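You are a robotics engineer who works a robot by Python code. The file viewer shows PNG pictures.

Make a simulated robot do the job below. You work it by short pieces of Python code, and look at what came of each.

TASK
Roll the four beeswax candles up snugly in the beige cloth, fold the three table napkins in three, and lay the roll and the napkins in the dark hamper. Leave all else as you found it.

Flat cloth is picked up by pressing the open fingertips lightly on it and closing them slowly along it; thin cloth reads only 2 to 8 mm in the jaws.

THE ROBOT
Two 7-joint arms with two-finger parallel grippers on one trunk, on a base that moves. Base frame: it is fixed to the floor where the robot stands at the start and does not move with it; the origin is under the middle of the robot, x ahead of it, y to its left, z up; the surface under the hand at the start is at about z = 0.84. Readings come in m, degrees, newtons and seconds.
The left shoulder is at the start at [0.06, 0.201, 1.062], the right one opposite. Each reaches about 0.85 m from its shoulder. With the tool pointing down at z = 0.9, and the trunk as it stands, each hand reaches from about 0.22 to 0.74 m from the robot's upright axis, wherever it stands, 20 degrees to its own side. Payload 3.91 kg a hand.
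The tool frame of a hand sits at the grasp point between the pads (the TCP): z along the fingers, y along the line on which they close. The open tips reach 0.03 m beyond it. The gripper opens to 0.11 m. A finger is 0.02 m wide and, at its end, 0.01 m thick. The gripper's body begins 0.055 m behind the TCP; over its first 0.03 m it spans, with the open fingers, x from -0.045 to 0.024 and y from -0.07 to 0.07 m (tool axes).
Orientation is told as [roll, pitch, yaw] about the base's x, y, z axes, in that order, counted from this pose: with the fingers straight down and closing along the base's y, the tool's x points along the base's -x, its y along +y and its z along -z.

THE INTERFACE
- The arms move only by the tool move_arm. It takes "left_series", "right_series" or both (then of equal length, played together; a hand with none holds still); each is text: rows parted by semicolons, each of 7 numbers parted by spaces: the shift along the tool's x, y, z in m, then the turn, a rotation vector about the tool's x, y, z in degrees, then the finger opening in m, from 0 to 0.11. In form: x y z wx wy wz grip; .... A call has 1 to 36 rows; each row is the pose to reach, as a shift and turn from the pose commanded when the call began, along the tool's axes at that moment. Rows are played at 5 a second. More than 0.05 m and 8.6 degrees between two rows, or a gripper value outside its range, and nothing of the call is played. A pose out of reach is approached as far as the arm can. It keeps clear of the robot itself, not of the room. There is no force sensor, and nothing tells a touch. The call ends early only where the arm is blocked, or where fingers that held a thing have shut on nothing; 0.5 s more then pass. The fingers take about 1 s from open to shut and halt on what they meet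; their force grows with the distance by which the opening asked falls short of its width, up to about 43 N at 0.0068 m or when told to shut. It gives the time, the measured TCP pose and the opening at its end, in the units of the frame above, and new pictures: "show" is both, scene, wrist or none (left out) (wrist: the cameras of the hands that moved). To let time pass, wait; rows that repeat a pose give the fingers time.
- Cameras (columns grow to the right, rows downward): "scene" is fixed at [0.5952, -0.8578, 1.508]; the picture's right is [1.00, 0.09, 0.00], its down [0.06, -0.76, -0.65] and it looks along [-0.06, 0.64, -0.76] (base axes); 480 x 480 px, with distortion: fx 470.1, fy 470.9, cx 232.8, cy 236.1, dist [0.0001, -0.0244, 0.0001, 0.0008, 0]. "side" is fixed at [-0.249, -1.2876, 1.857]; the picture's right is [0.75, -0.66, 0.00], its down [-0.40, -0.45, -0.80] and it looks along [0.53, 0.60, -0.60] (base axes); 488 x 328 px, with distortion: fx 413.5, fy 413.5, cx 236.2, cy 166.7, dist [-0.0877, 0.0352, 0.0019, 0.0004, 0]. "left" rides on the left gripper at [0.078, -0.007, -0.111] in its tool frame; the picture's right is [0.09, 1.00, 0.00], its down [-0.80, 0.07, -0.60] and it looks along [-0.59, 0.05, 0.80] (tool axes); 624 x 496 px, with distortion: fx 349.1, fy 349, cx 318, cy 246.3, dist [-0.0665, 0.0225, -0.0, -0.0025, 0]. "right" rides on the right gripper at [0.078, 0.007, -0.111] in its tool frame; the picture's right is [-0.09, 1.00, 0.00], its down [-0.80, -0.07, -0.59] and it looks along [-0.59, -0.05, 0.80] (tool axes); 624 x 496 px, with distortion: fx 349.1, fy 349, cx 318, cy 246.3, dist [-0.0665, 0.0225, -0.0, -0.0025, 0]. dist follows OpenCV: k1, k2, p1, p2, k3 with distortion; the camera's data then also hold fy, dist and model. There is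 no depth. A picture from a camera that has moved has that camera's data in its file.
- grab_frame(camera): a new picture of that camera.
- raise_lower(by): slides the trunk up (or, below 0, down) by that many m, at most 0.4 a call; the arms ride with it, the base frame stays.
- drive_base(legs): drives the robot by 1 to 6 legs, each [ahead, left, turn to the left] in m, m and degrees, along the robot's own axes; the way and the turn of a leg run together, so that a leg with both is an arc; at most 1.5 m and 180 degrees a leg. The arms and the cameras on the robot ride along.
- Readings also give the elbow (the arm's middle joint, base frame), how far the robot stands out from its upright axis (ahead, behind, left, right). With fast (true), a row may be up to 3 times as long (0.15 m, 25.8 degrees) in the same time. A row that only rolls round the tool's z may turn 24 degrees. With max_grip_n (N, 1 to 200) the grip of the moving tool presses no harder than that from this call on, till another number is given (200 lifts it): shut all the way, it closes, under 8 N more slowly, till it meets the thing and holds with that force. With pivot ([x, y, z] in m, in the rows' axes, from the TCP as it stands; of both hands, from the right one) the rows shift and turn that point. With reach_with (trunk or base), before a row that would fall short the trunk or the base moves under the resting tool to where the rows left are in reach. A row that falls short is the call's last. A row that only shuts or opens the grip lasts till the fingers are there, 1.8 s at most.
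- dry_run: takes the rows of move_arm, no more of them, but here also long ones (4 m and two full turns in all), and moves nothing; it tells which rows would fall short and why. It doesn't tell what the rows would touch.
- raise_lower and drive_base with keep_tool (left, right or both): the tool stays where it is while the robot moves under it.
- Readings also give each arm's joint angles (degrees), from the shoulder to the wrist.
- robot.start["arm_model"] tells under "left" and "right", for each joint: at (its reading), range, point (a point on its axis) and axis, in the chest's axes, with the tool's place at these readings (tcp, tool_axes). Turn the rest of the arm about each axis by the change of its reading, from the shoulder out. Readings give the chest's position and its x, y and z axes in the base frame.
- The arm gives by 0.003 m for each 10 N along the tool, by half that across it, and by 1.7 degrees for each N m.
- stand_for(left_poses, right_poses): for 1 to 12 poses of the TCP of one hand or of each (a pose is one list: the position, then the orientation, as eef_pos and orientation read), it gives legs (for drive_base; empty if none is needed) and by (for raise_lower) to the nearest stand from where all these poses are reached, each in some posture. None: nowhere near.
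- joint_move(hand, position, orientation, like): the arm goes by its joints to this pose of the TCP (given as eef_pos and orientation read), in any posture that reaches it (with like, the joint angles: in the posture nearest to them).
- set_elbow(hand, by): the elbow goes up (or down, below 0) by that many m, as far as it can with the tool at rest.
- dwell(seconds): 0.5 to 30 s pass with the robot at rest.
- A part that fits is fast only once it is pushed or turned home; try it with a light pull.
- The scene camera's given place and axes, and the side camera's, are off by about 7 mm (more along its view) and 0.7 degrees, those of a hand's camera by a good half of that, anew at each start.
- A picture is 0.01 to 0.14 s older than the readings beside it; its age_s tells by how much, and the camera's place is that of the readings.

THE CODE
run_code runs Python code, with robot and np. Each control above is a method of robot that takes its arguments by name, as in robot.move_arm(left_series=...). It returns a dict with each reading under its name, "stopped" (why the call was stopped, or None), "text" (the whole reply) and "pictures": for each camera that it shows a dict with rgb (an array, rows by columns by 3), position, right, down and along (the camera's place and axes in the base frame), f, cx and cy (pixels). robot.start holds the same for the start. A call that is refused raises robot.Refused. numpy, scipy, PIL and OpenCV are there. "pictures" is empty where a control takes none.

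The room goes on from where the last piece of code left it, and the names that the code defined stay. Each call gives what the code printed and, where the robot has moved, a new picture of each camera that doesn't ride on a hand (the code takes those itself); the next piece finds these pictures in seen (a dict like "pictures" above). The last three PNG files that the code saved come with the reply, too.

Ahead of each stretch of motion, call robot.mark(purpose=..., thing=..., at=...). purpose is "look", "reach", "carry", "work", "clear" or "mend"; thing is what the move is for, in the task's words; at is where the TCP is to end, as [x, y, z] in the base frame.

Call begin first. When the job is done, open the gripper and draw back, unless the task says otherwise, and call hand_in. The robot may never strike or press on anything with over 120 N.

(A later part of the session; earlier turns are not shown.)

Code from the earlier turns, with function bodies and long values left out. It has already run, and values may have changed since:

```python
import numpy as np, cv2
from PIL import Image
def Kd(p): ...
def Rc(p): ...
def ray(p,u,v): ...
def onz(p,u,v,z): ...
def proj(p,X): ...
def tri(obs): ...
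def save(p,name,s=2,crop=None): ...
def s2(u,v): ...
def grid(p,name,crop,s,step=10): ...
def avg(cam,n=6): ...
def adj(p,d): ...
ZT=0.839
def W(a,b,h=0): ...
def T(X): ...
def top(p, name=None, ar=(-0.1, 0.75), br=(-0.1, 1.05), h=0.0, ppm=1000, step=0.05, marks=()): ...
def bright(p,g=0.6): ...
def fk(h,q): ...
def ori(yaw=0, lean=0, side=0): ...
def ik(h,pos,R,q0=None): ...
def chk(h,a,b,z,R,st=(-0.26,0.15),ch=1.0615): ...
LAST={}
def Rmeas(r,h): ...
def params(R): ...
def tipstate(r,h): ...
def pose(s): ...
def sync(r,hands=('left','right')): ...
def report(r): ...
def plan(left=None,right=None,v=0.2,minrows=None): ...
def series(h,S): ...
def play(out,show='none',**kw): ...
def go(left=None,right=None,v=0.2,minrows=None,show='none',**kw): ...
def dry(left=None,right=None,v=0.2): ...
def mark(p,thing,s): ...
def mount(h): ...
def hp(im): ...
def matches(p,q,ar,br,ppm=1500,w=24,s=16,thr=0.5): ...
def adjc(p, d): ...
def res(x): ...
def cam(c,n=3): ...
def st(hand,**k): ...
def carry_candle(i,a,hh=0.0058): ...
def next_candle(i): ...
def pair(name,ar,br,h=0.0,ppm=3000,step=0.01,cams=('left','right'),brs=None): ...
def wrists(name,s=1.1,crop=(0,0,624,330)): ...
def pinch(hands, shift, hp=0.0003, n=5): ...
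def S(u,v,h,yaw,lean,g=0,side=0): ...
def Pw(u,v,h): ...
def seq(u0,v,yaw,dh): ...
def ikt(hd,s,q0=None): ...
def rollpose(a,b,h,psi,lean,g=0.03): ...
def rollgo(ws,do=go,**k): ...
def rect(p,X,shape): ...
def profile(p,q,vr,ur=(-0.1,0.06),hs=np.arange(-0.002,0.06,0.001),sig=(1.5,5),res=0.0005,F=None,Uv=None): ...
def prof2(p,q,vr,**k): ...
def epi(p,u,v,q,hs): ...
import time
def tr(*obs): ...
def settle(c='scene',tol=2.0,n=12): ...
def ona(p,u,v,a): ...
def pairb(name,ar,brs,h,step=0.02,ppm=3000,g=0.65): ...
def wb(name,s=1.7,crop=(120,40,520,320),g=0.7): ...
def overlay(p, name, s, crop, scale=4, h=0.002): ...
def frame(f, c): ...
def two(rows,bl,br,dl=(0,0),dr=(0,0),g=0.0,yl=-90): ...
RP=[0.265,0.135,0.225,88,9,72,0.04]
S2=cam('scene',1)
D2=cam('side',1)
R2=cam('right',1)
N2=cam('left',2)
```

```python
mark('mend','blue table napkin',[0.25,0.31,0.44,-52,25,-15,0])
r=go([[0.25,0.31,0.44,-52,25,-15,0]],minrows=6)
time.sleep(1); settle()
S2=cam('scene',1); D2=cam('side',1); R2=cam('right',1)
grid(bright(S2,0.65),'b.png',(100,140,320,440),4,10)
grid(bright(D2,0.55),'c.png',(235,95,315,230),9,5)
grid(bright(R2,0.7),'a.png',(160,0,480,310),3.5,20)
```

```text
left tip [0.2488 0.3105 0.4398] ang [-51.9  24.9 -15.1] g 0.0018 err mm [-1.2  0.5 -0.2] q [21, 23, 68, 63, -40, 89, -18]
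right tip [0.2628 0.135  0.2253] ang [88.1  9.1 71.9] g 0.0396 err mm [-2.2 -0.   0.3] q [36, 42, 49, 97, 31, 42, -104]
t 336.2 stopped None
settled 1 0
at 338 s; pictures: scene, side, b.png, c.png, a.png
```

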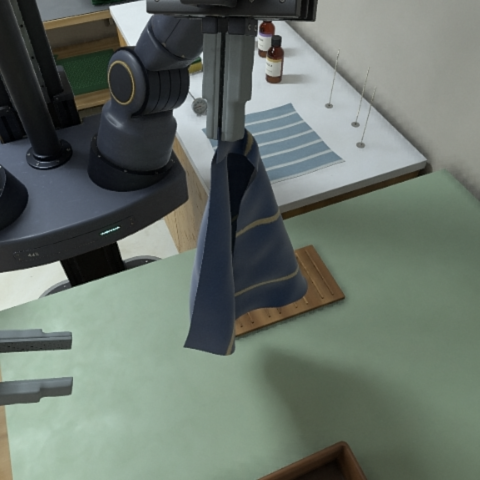

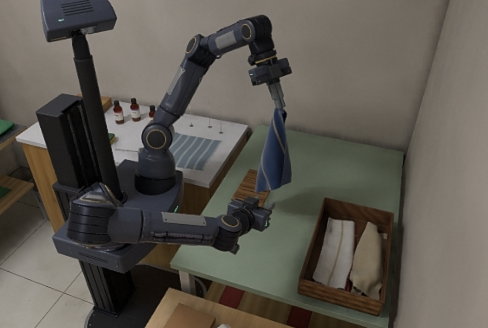

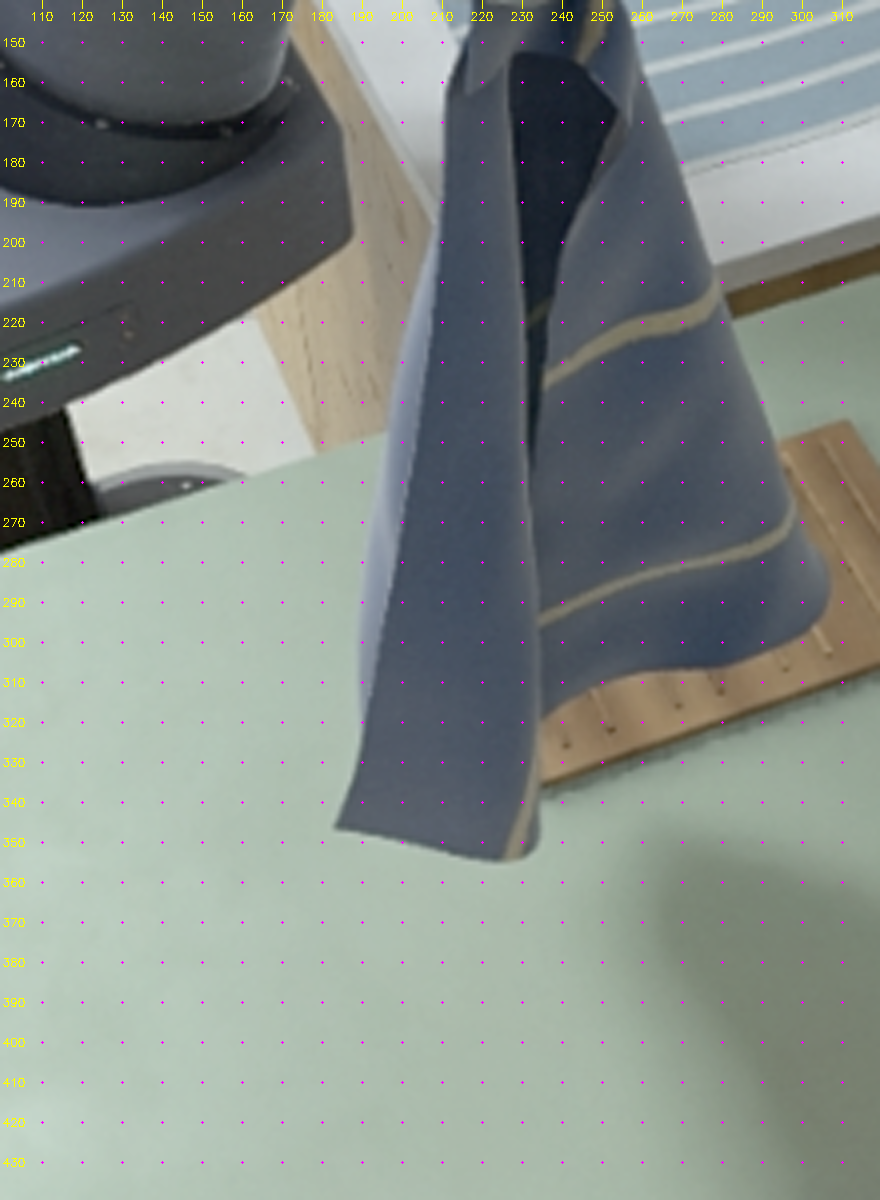

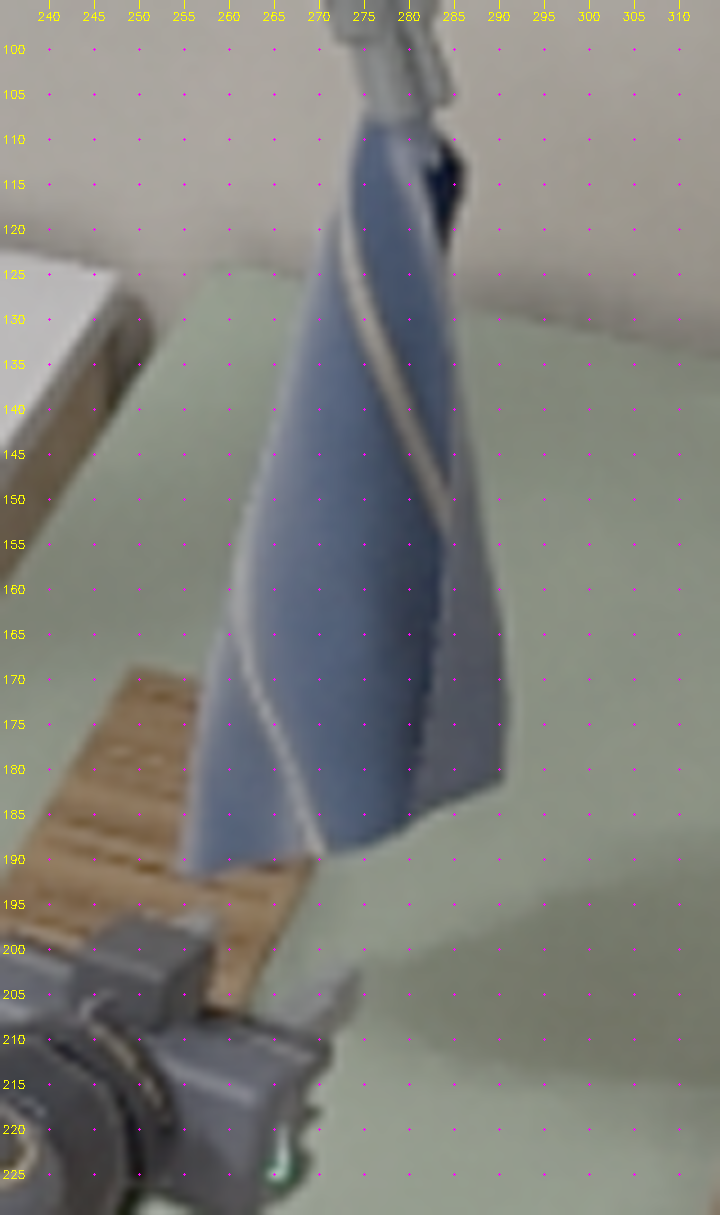

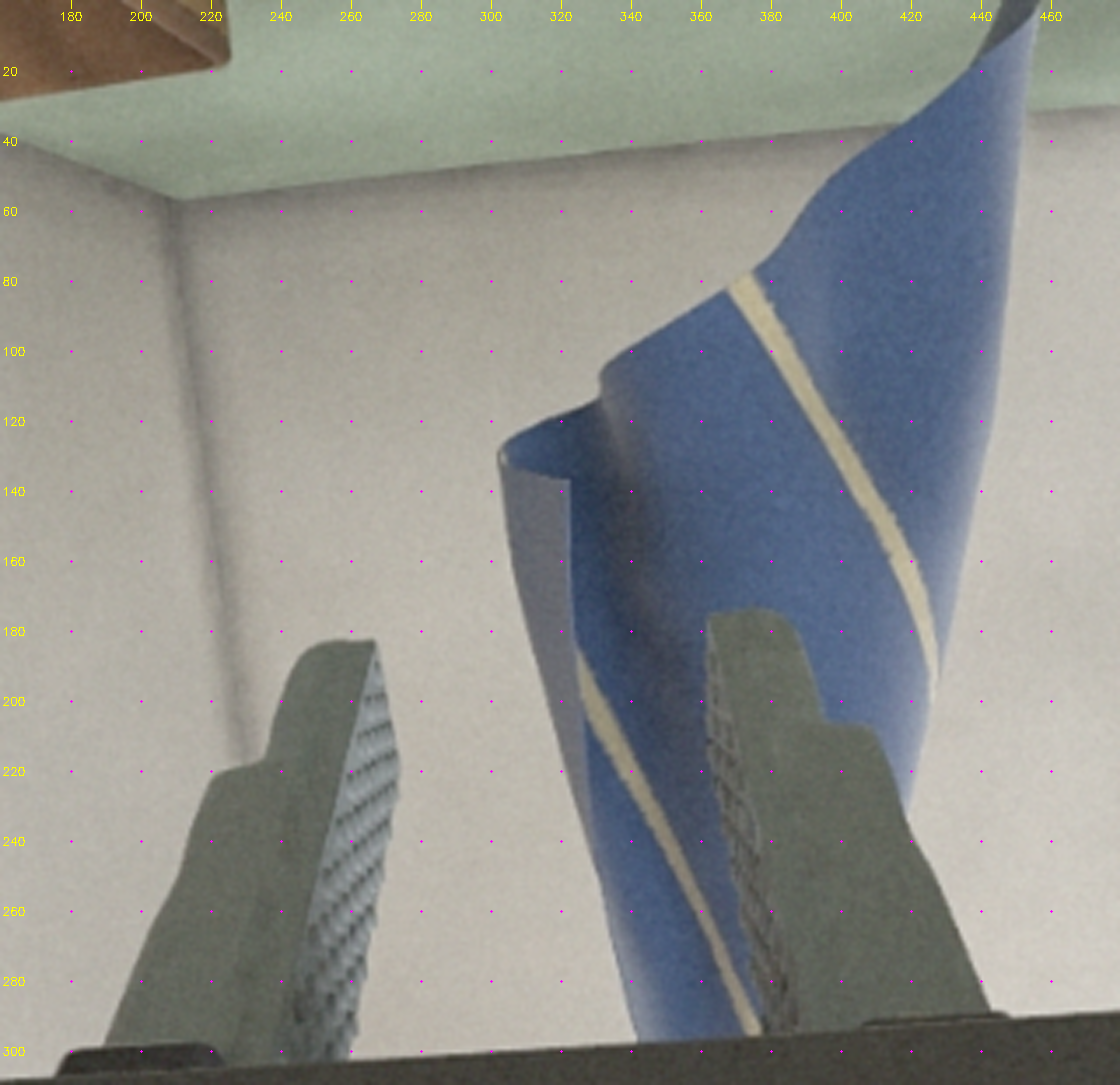

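```python
cq=tr((S2,183,346.3),(R2,322.5,136.5))
sq=tr((S2,227,354),(R2,304,131))
tr((R2,371,79.5),(D2,270,189))
epi(S2,191,320,R2,[0.21,0.22,0.23,0.24])
```

```text
[0.2779 0.2458 0.2021] [[-0.0, -0.3], [-0.3, -0.2]]
[0.3017 0.2875 0.1974] [[-0.2, -1.2], [-1.3, -0.6]]
[0.2429 0.2631 0.1644] [[-0.7, -0.2], [-0.1, -0.1]]
0.21 [0.2556 0.2636] [355.2 144.4]
0.22 [0.2612 0.2624] [348.4 158.1]
0.23 [0.2668 0.2611] [341.6 171.5]
0.24 [0.2724 0.2598] [335.  184.7]
at 338 s; pictures: none, as the robot has not moved
```

```python
az=np.radians(68); dn=np.radians(12)
f=np.array((np.cos(az)*np.cos(dn),np.sin(az)*np.cos(dn),-np.sin(dn))); y,l,s=frame(f,(-np.sin(az),np.cos(az),0)); print(y,l,s)
tip=np.array([0.2875,0.268,0.208])
Rw=[[*(tip-0.05*f),y,l,s,0.03],[*tip,y,l,s,0.026]]
mark('reach','second corner of the blue table napkin',Rw[-1])
r=go(right=Rw,v=[0.1,0.06])
w0=cam('right',1); sa=cam('scene',1)
Image.fromarray(np.hstack([bright(w0,0.7)['rgb'][40:320,180:460],bright(sa,0.7)['rgb'][180:460,80:360]])).resize((1400,700),Image.BICUBIC).save('a.png')
```

```text
85.19832562013701 21.49503137367573 77.08807478757694
left tip [0.2485 0.3107 0.4401] ang [-51.9  25.  -15.1] g 0.0018 err mm [-1.5  0.7  0.1] q [21, 23, 68, 63, -40, 89, -18]
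right tip [0.2851 0.2683 0.2084] ang [85.1 21.4 76.9] g 0.0255 err mm [-2.4  0.3  0.4] q [26, 62, 61, 101, 39, 2, -113]
t 340.5 stopped None
at 341 s; pictures: scene, side, a.png
```

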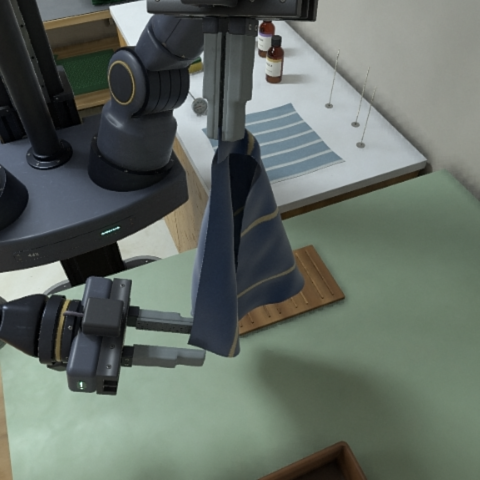

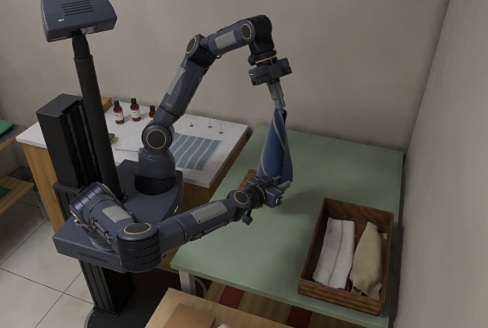

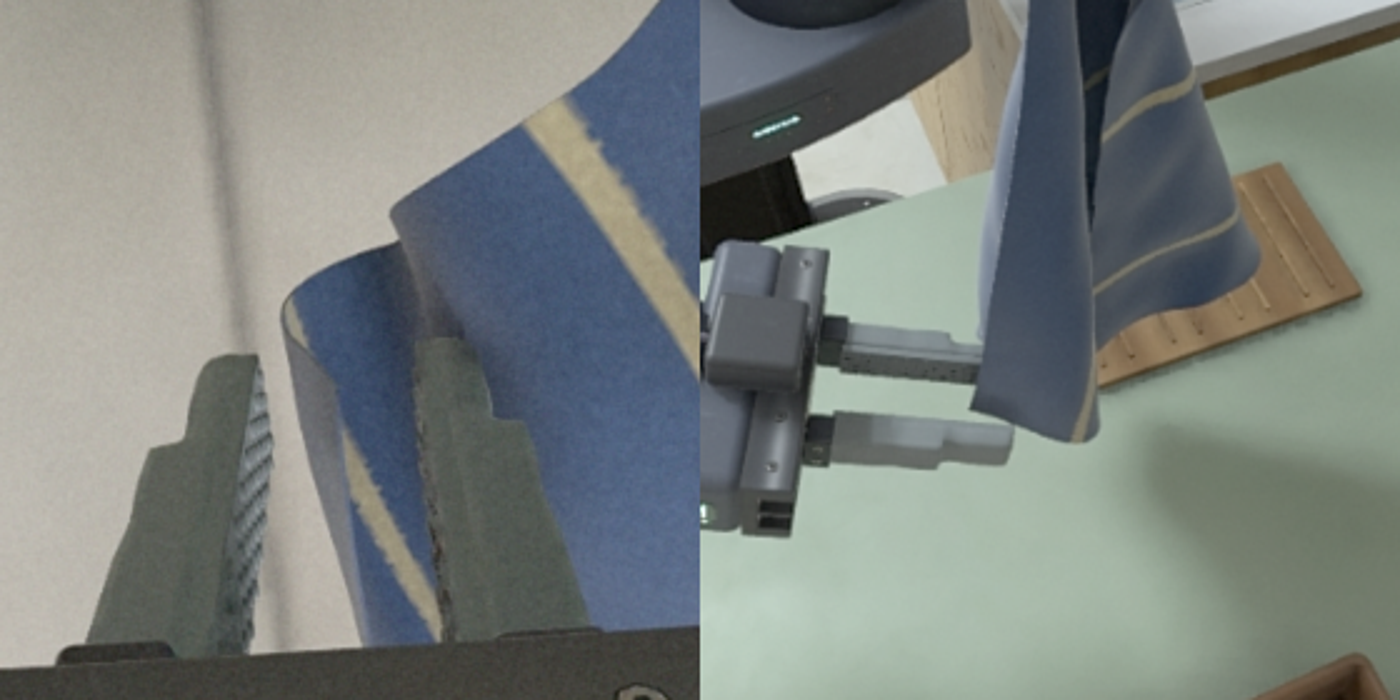

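```python
r=go(right=[st('right',a=0.291,b=0.272,h=0.207,g=0.014),st('right',a=0.292,b=0.2735,h=0.207,g=0.0),st('right',a=0.292,b=0.2735,h=0.207,g=0.0)],minrows=[1,1,2])
w0=cam('right',1); sa=cam('scene',1)
print(tipstate(LAST['r'],'right')[6])
Image.fromarray(np.hstack([bright(w0,0.7)['rgb'][40:320,180:460],bright(sa,0.7)['rgb'][180:460,80:360]])).resize((1400,700),Image.BICUBIC).save('a.png')
```

```text
left tip [0.2486 0.3108 0.4401] ang [-51.9  25.  -15.1] g 0.0018 err mm [-1.4  0.8  0.1] q [21, 23, 68, 63, -40, 89, -18]
right tip [0.2895 0.2739 0.2074] ang [85.1 21.4 76.9] g 0.0016 err mm [-2.5  0.4  0.4] q [25, 62, 60, 100, 39, 3, -113]
t 341.8 stopped None
0.0016
at 342 s; pictures: scene, side, a.png
```

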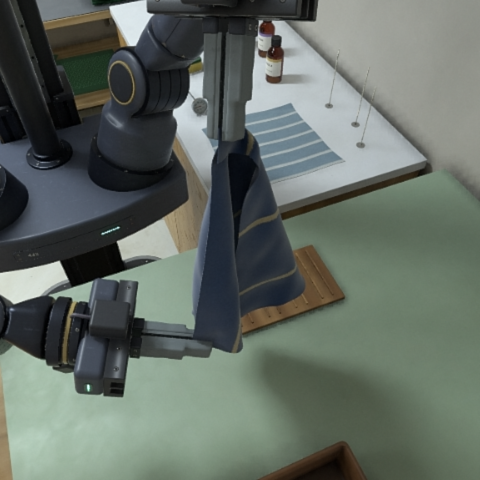

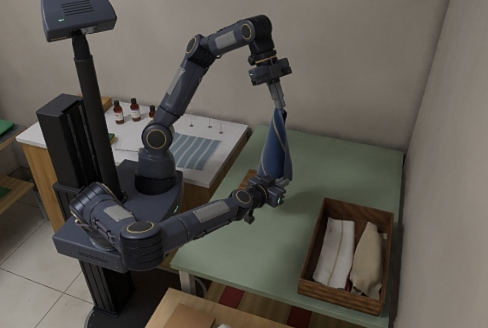

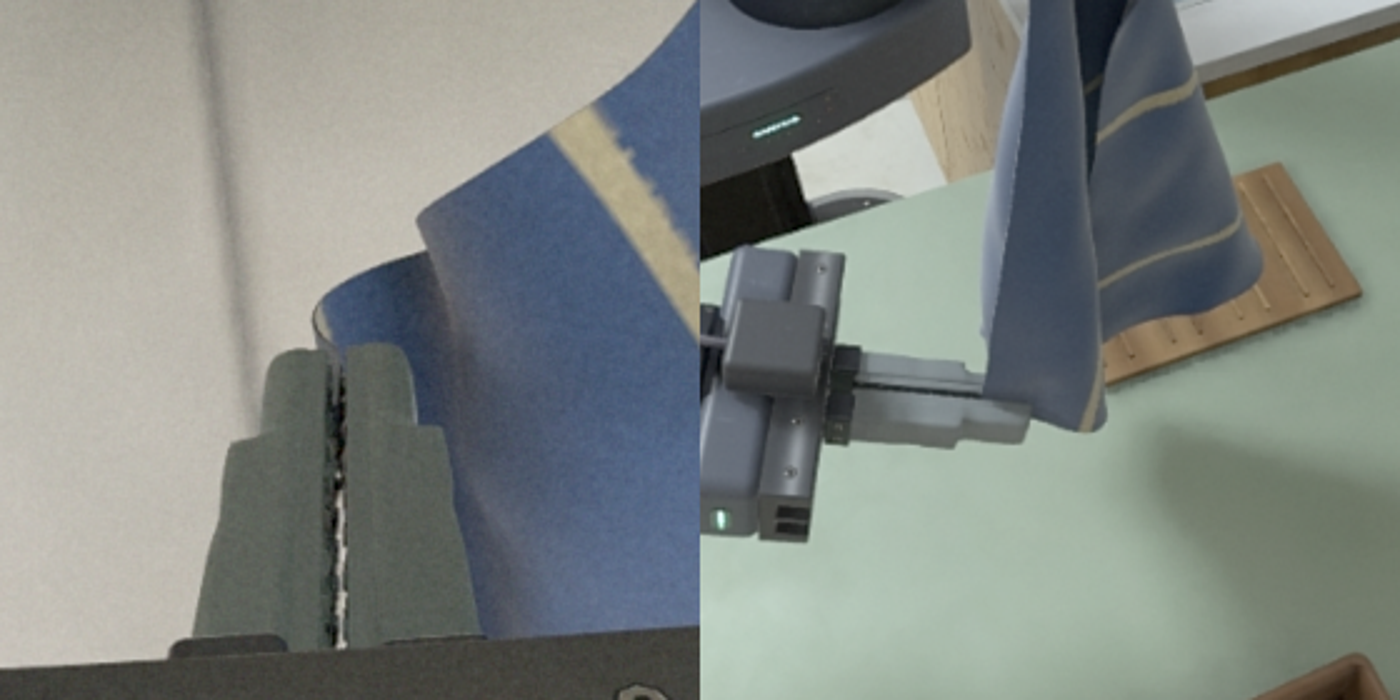

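```python
Lw=[[0.272,0.312,0.415,-62,24,-18,0],[0.30,0.303,0.375,-78,22,-22,0],[0.325,0.285,0.343,-90,20,-25,0]]
Rw=[[0.295,0.205,0.228,87,20,58,0],[0.31,0.12,0.275,89,19,30,0],[0.327,0.05,0.326,90,20,0,0]]
o=plan(Lw,Rw,v=0.11); print(np.round(np.linalg.norm(o['left'][:,:3]-o['right'][:,:3],axis=1),3))
dry(Lw,Rw,v=0.11)
mark('work','blue table napkin',Lw[-1])
r=go(Lw,Rw,v=0.11)
settle()
S2=cam('scene',1); D2=cam('side',1); N2=cam('left',1); R2=cam('right',1)
grid(bright(S2,0.7),'b.png',(0,230,330,480),3.5,20)
grid(bright(D2,0.6),'c.png',(230,120,350,290),6,10)
Image.fromarray(np.hstack([bright(N2,0.8)['rgb'][:320],bright(R2,0.8)['rgb'][:320]])).save('a.png')
```

```text
[0.232 0.224 0.218 0.213 0.209 0.207 0.207 0.21  0.215 0.223 0.23  0.236]
12 rows: every row is in reach
left tip [0.3237 0.2856 0.3435] ang [-90.   20.1 -25.4] g 0.0018 err mm [-1.3  0.6  0.5] q [23, 40, 72, 63, -45, 80, -54]
right tip [0.3246 0.0508 0.3271] ang [90.  20.   0.3] g 0.0016 err mm [-2.4  0.8  1.1] q [-28, 31, -6, 62, -23, 76, -66]
t 345.0 stopped None
settled 2 0
at 346 s; pictures: scene, side, b.png, c.png, a.png
```

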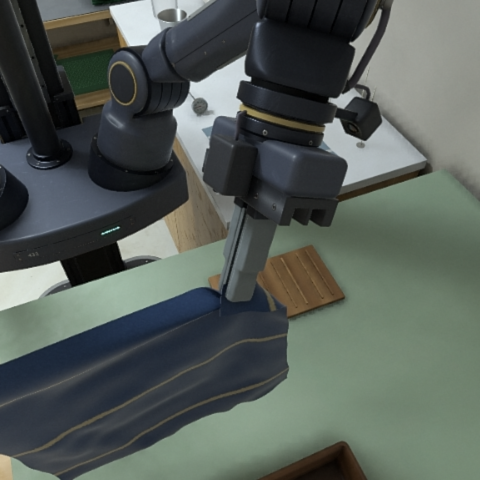

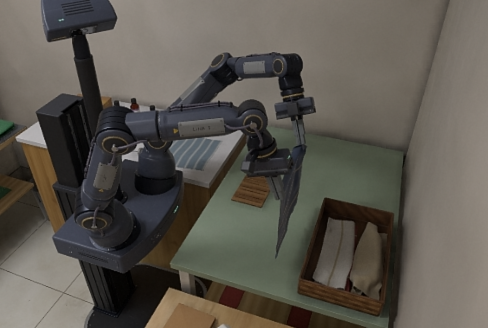

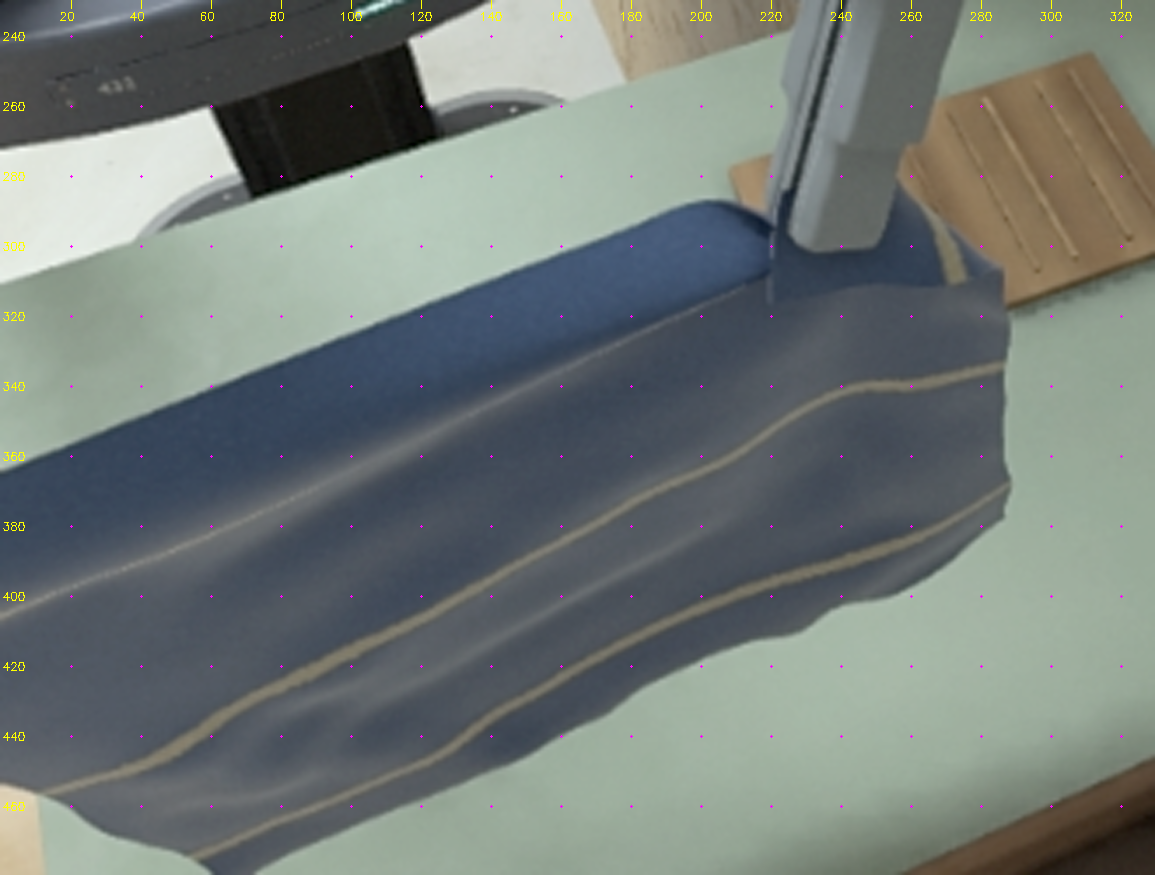

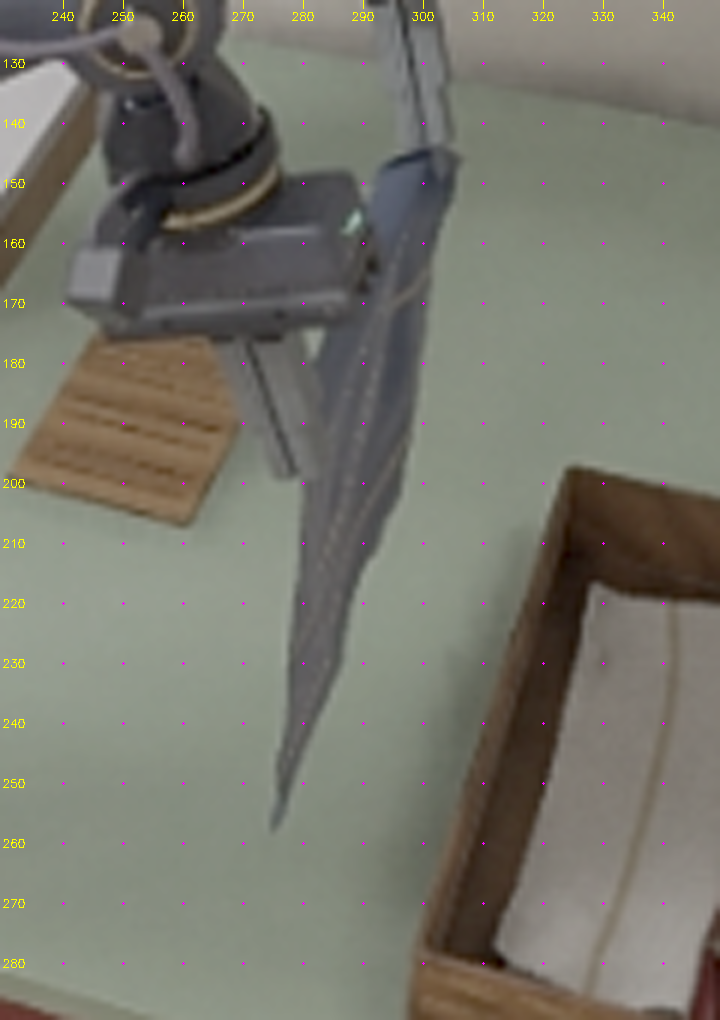

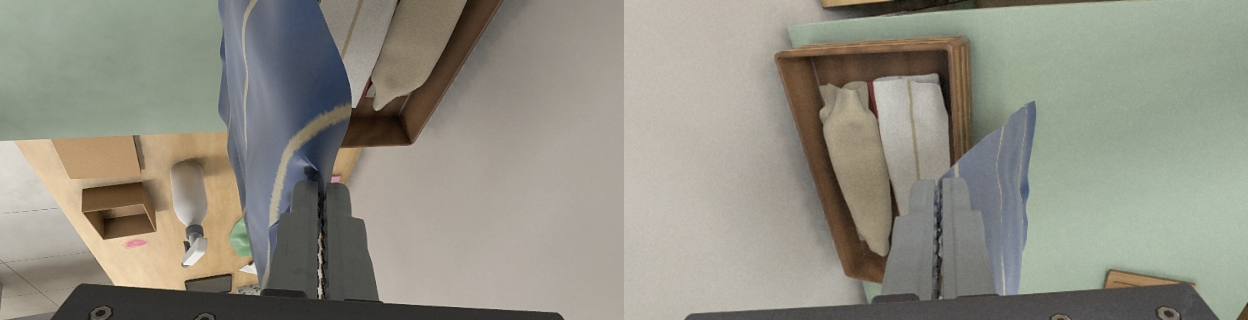

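```python
tr((R2,410,101),(D2,275,258))
tr((S2,286.5,377),(D2,296.5,201))
tr((S2,55,475),(R2,401,110))
for uv in [(286.5,377),(288,368),(286,335),(274,311),(220,316)]: print(uv,np.round(ona(S2,*uv,0.322),4))
Image.fromarray(bright(R2,0.8)['rgb'][80:300,300:440]).resize((700,1100),Image.BICUBIC).save('a.png')
```

```text
[0.3181 0.0821 0.0576] [[0.6, -0.3], [0.2, -0.1]]
[0.3075 0.3742 0.0453] [[1.4, 6.1], [-1.9, -1.4]]
[0.3215 0.0751 0.111 ] [[0.8, -1.6], [-1.3, -1.3]]
(286.5, 377) [0.322  0.3581 0.1121]
(288, 368) [0.322  0.3575 0.139 ]
(286, 335) [0.322  0.346  0.2301]
(274, 311) [0.322  0.3276 0.2905]
(220, 316) [0.322  0.2741 0.3175]
at 346 s; pictures: a.png
```

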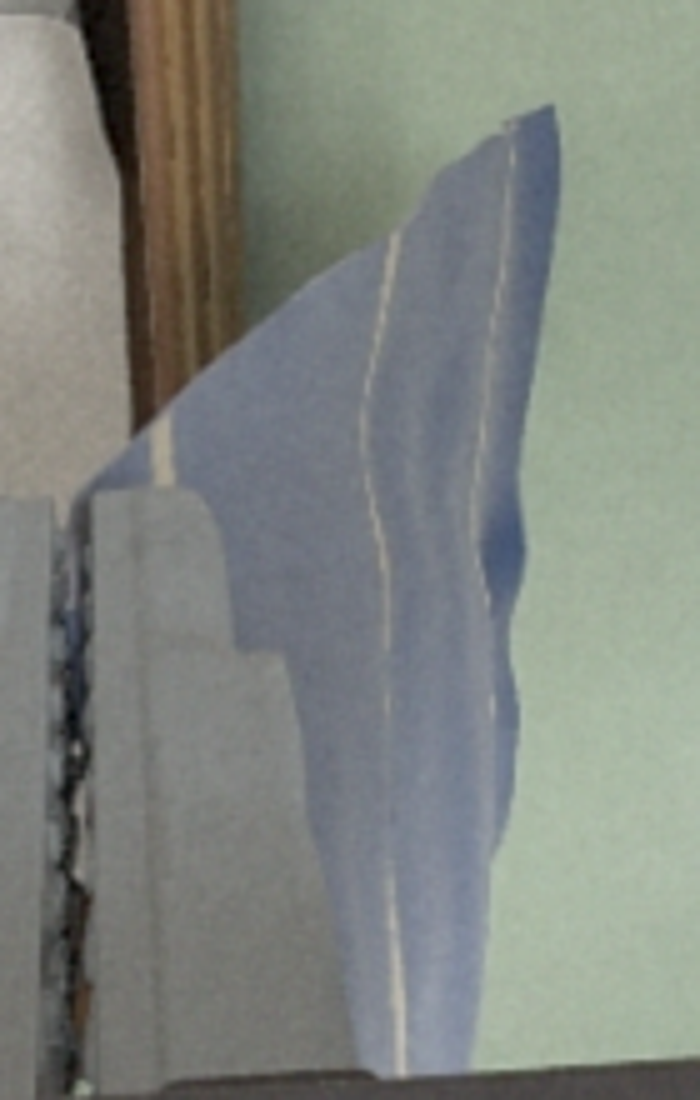

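```python
r=go([[0.366,0.28,0.282,-90,23,-25,0]],[[0.369,0.045,0.30,90,23,0,0]],v=0.06)
settle()
S2=cam('scene',1); D2=cam('side',1); N2=cam('left',1); R2=cam('right',1)
grid(bright(S2,0.7),'b.png',(0,280,330,480),3.5,20)
grid(bright(D2,0.6),'c.png',(250,150,350,300),6,10)
grid(bright(R2,0.8),'a.png',(290,20,450,310),3.5,10)
```

```text
left tip [0.3644 0.2805 0.2819] ang [-90.3  23.2 -25.5] g 0.0018 err mm [-1.6  0.5 -0.1] q [24, 46, 69, 66, -51, 70, -54]
right tip [0.3668 0.0464 0.3002] ang [90.  22.8 -0. ] g 0.0016 err mm [-2.2  1.4  0.2] q [-24, 36, -7, 59, -23, 70, -68]
t 348.0 stopped None
settled 1 0
at 348 s; pictures: scene, side, b.png, c.png, a.png
```

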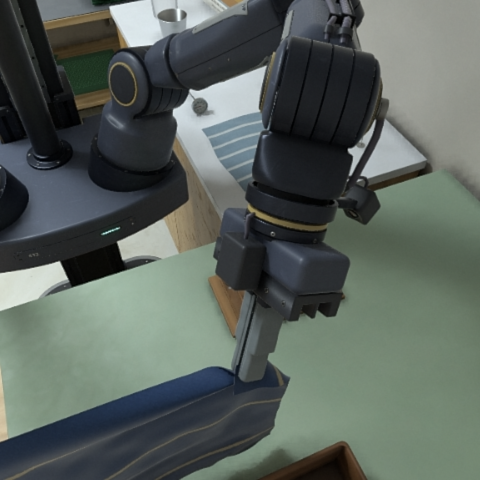

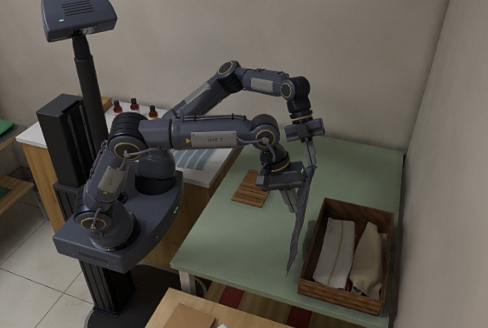

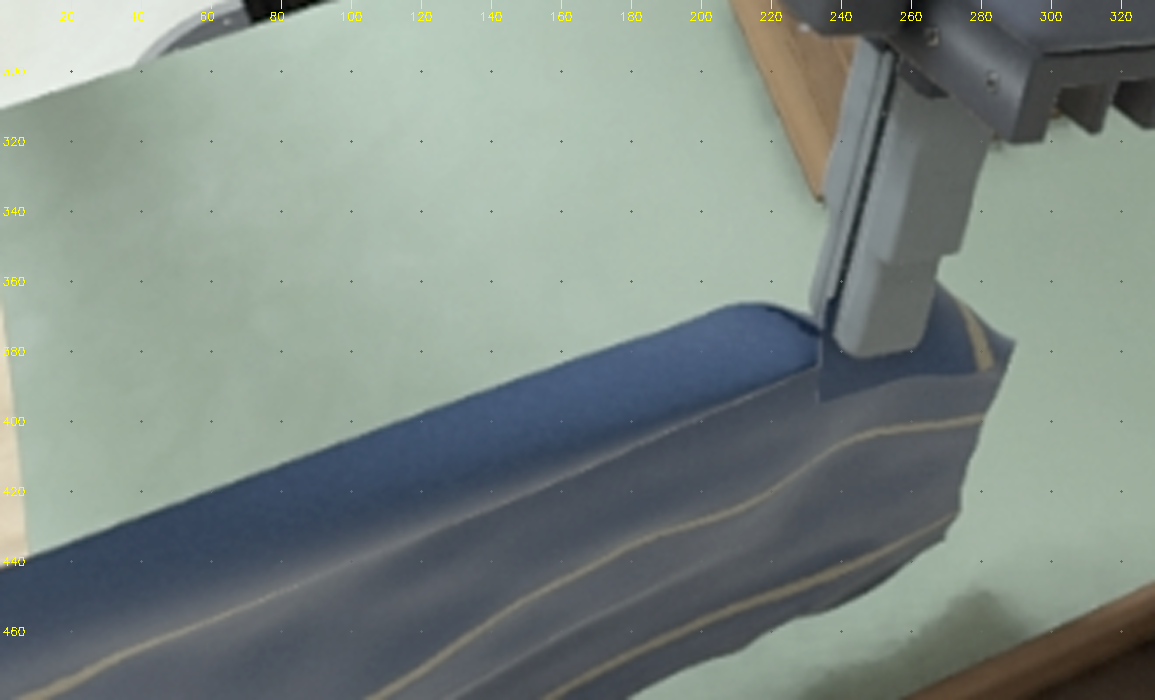

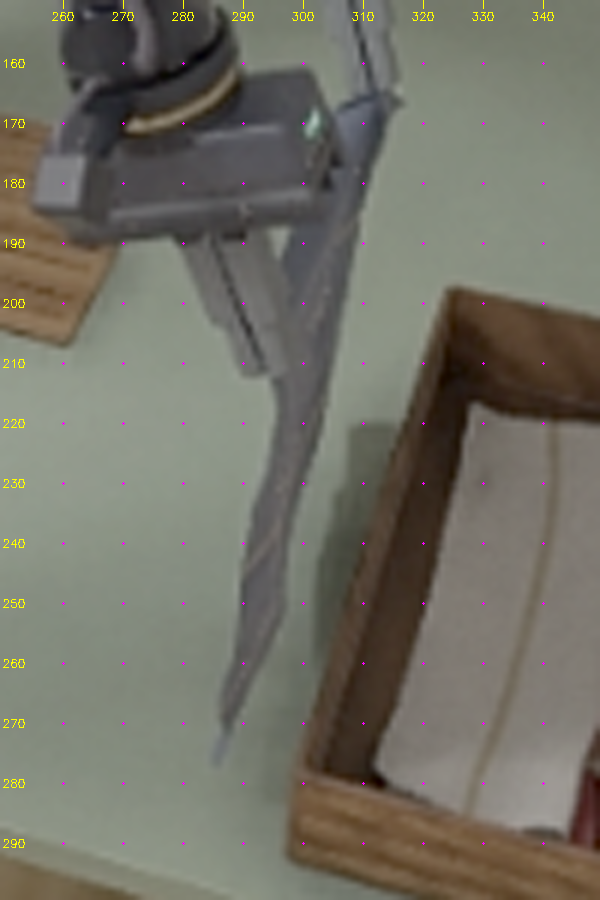

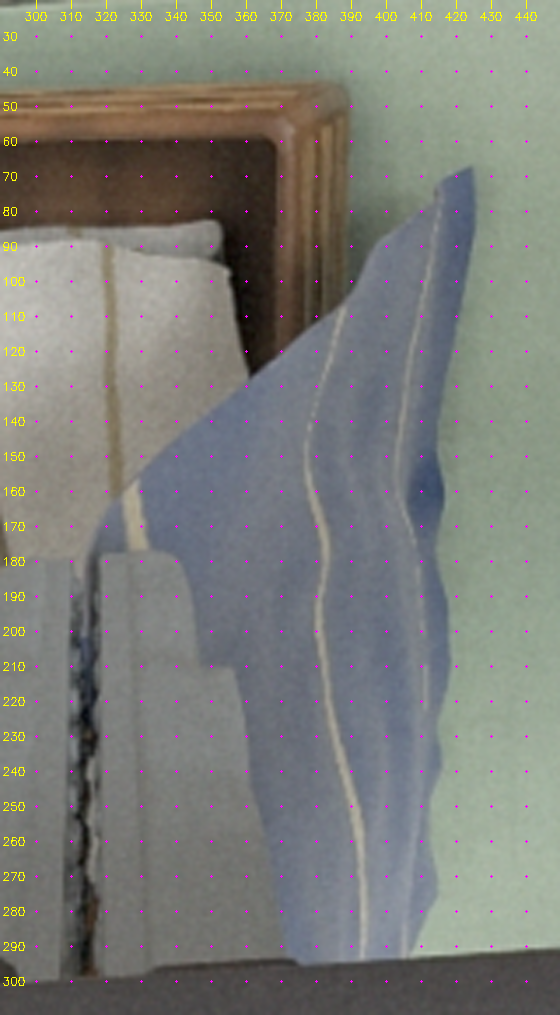

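```python
tr((R2,424.5,67),(D2,285.3,277.5))
for a in (0.355,0.36,0.365):
    print(a,[np.round(ona(S2,*uv,a),4).tolist() for uv in [(269,434.5),(274,425.5),(281,398.5)]])
```

```text
[0.3617 0.0422 0.031 ] [[-0.2, 0.2], [-0.1, 0.0]]
0.355 [[0.355, 0.3234, 0.0303], [0.355, 0.3285, 0.0602], [0.355, 0.3306, 0.1499]]
0.36 [[0.36, 0.3197, 0.0504], [0.36, 0.3246, 0.0793], [0.36, 0.3266, 0.1663]]
0.365 [[0.365, 0.316, 0.0705], [0.365, 0.3207, 0.0985], [0.365, 0.3227, 0.1826]]
at 348 s; pictures: none, as the robot has not moved
```

```python
Rr=[(0.372,0.268,23),(0.335,0.251,22),(0.27,0.215,20),(0.205,0.164,17),(0.154,0.115,13),(0.114,0.066,8)]
Ld=[(-0.003,-0.018),(-0.003,-0.018),(-0.001,-0.017),(0.003,-0.015),(0.008,-0.012),(0.013,-0.008)]
Lw=[[a+d[0],0.278,h+d[1],-90,l,-25,0] for (a,h,l),d in zip(Rr,Ld)]
Rw=[[a,0.042,h,90,l,0,0] for a,h,l in Rr]
dry(Lw,Rw)
mark('work','blue table napkin',Lw[-1])
r=go(Lw,Rw,v=[0.06,0.08,0.12,0.14,0.14,0.12])
settle()
S2=cam('scene',2)
top(bright(S2,0.7),'a.png',ar=(0.03,0.42),br=(-0.03,0.38),h=0.002,ppm=2200,step=0.05)
pairb('b.png',(0.12,0.39),[(0.17,0.35),(-0.01,0.17)],0.002,g=0.8)
wb('c.png',s=2,crop=(160,20,500,310),g=0.8)
```

```text
10 rows: every row is in reach
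left tip [0.1255 0.2779 0.0583] ang [-90.    8.2 -25.3] g 0.0018 err mm [-1.5 -0.1  0.3] q [51, 42, 66, 124, -56, 41, -41]
right tip [0.1123 0.0433 0.0675] ang [90.1  8.3  0. ] g 0.0016 err mm [-1.7  1.3  1.5] q [-32, 24, -13, 125, -31, 34, -44]
t 352.3 stopped None
settled 0 0
at 352 s; pictures: scene, side, a.png, b.png, c.png
```

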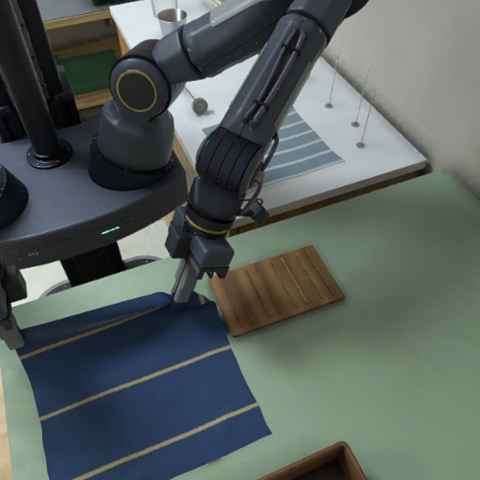

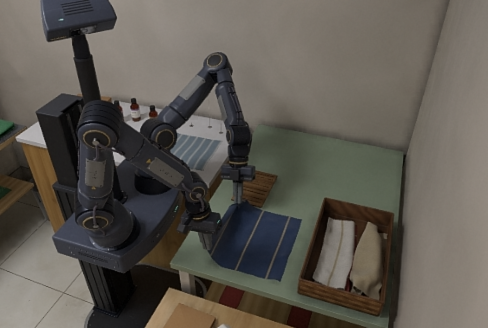

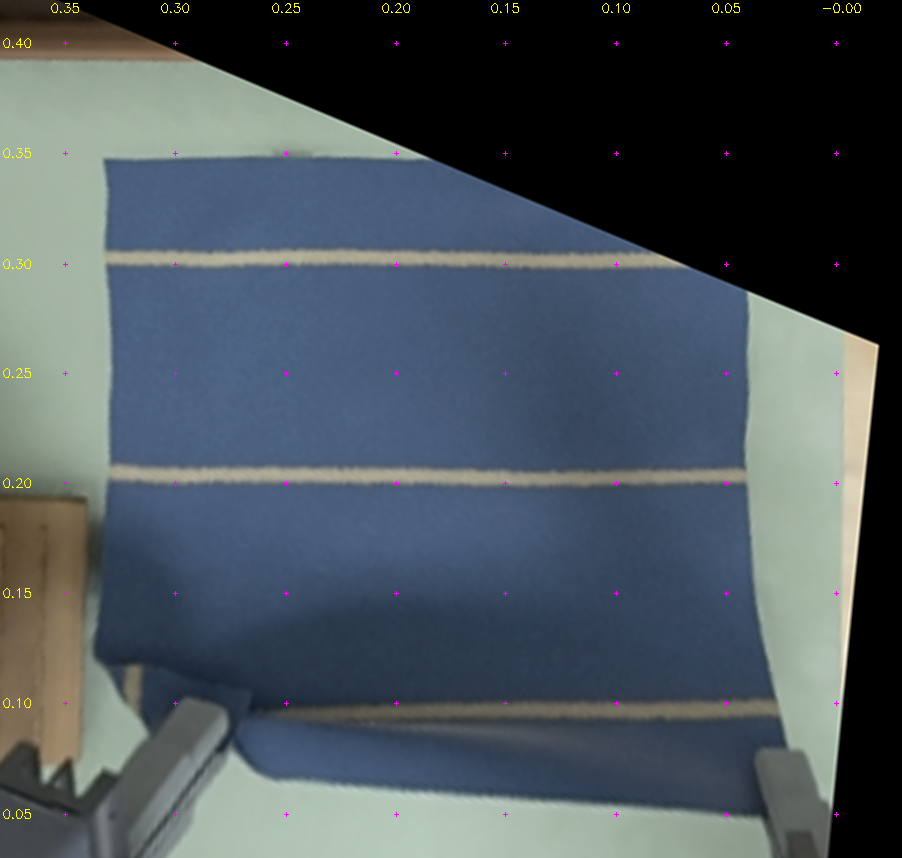

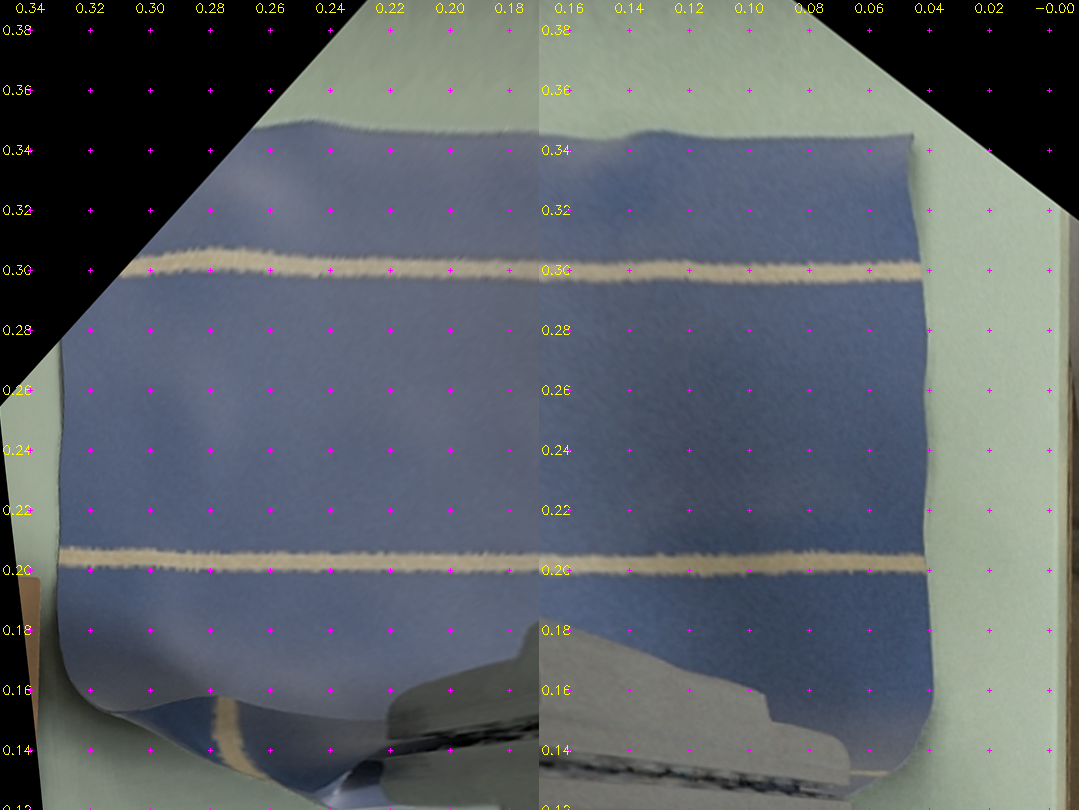

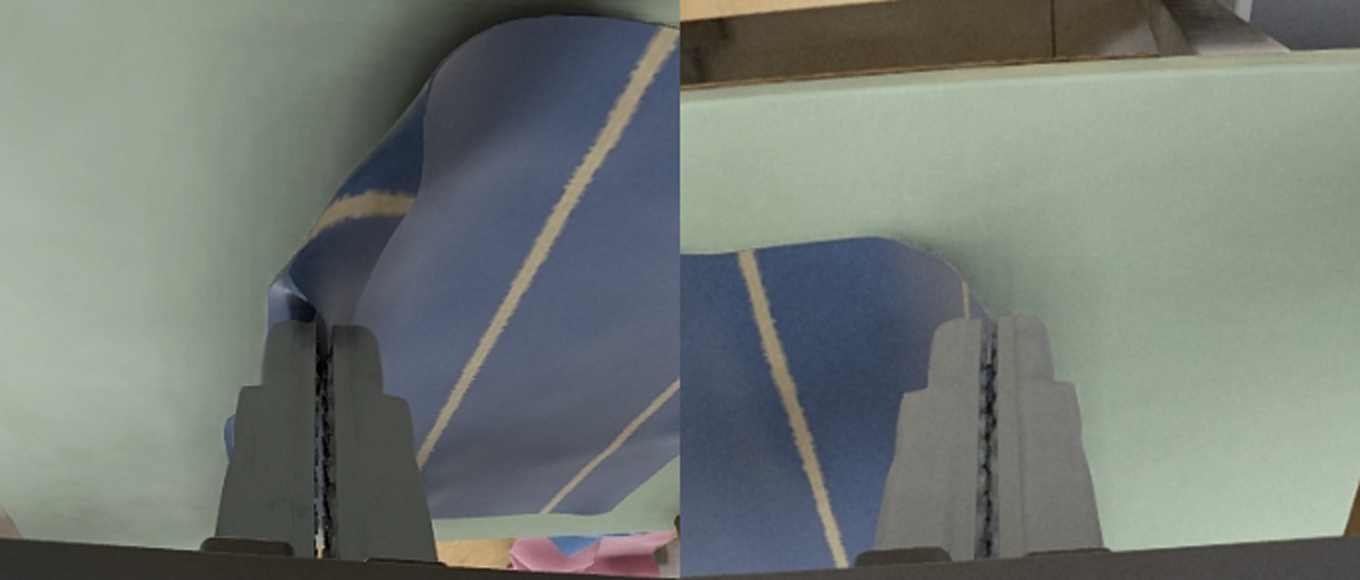

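```python
Lw=[[0.108,0.278,0.036,-90,6,-25,0],[0.099,0.278,0.017,-90,5,-22,0]]
Rw=[[0.093,0.045,0.04,90,8,0,0],[0.081,0.046,0.018,90,8,0,0]]
dry(Lw,Rw)
mark('mend','blue table napkin',Lw[-1])
r=go(Lw,Rw,v=0.06)
wb('a.png',s=2,crop=(160,20,500,310),g=0.8)
r=go([st('left',g=0.03,h=0.02)],minrows=3)
r=go([st('left',g=0.03,h=0.07,b=0.288,side=-8,lean=0)],v=0.08)
S2=cam('scene',2); N2=cam('left',2)
top(bright(S2,0.7),'b.png',ar=(0.0,0.24),br=(0.15,0.40),h=0.002,ppm=3600,step=0.02)
grid(bright(N2,0.75),'c.png',(180,0,520,310),3,20)
```

```text
2 rows: every row is in reach
left tip [0.0988 0.2777 0.0171] ang [-89.8   5.4 -22.4] g 0.0018 err mm [-0.2 -0.3  0.1] q [47, 44, 57, 128, -63, 37, -35]
right tip [0.0791 0.0463 0.0192] ang [90.   8.1 -0. ] g 0.0016 err mm [-1.9  0.3  1.2] q [-36, 31, -18, 132, -37, 22, -34]
t 354.5 stopped None
left tip [0.0983 0.2779 0.0203] ang [-89.7   5.1 -22.2] g 0.0299 err mm [-0.7 -0.1  0.3] q [47, 44, 58, 128, -63, 39, -35]
right tip [0.0789 0.0463 0.0187] ang [90.   8.1 -0.1] g 0.0016 err mm [-2.1  0.3  0.7] q [-37, 31, -18, 132, -37, 22, -34]
t 355.8 stopped None
left tip [0.0984 0.2882 0.0705] ang [-89.9   0.   -7.9] g 0.0299 err mm [-0.6  0.2  0.5] q [36, 37, 61, 121, -53, 58, -34]
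right tip [0.0788 0.0461 0.0187] ang [90.   8.1 -0.1] g 0.0016 err mm [-2.2  0.1  0.7] q [-37, 31, -18, 132, -37, 22, -34]
t 357.2 stopped None
at 357 s; pictures: scene, side, a.png, b.png, c.png
```

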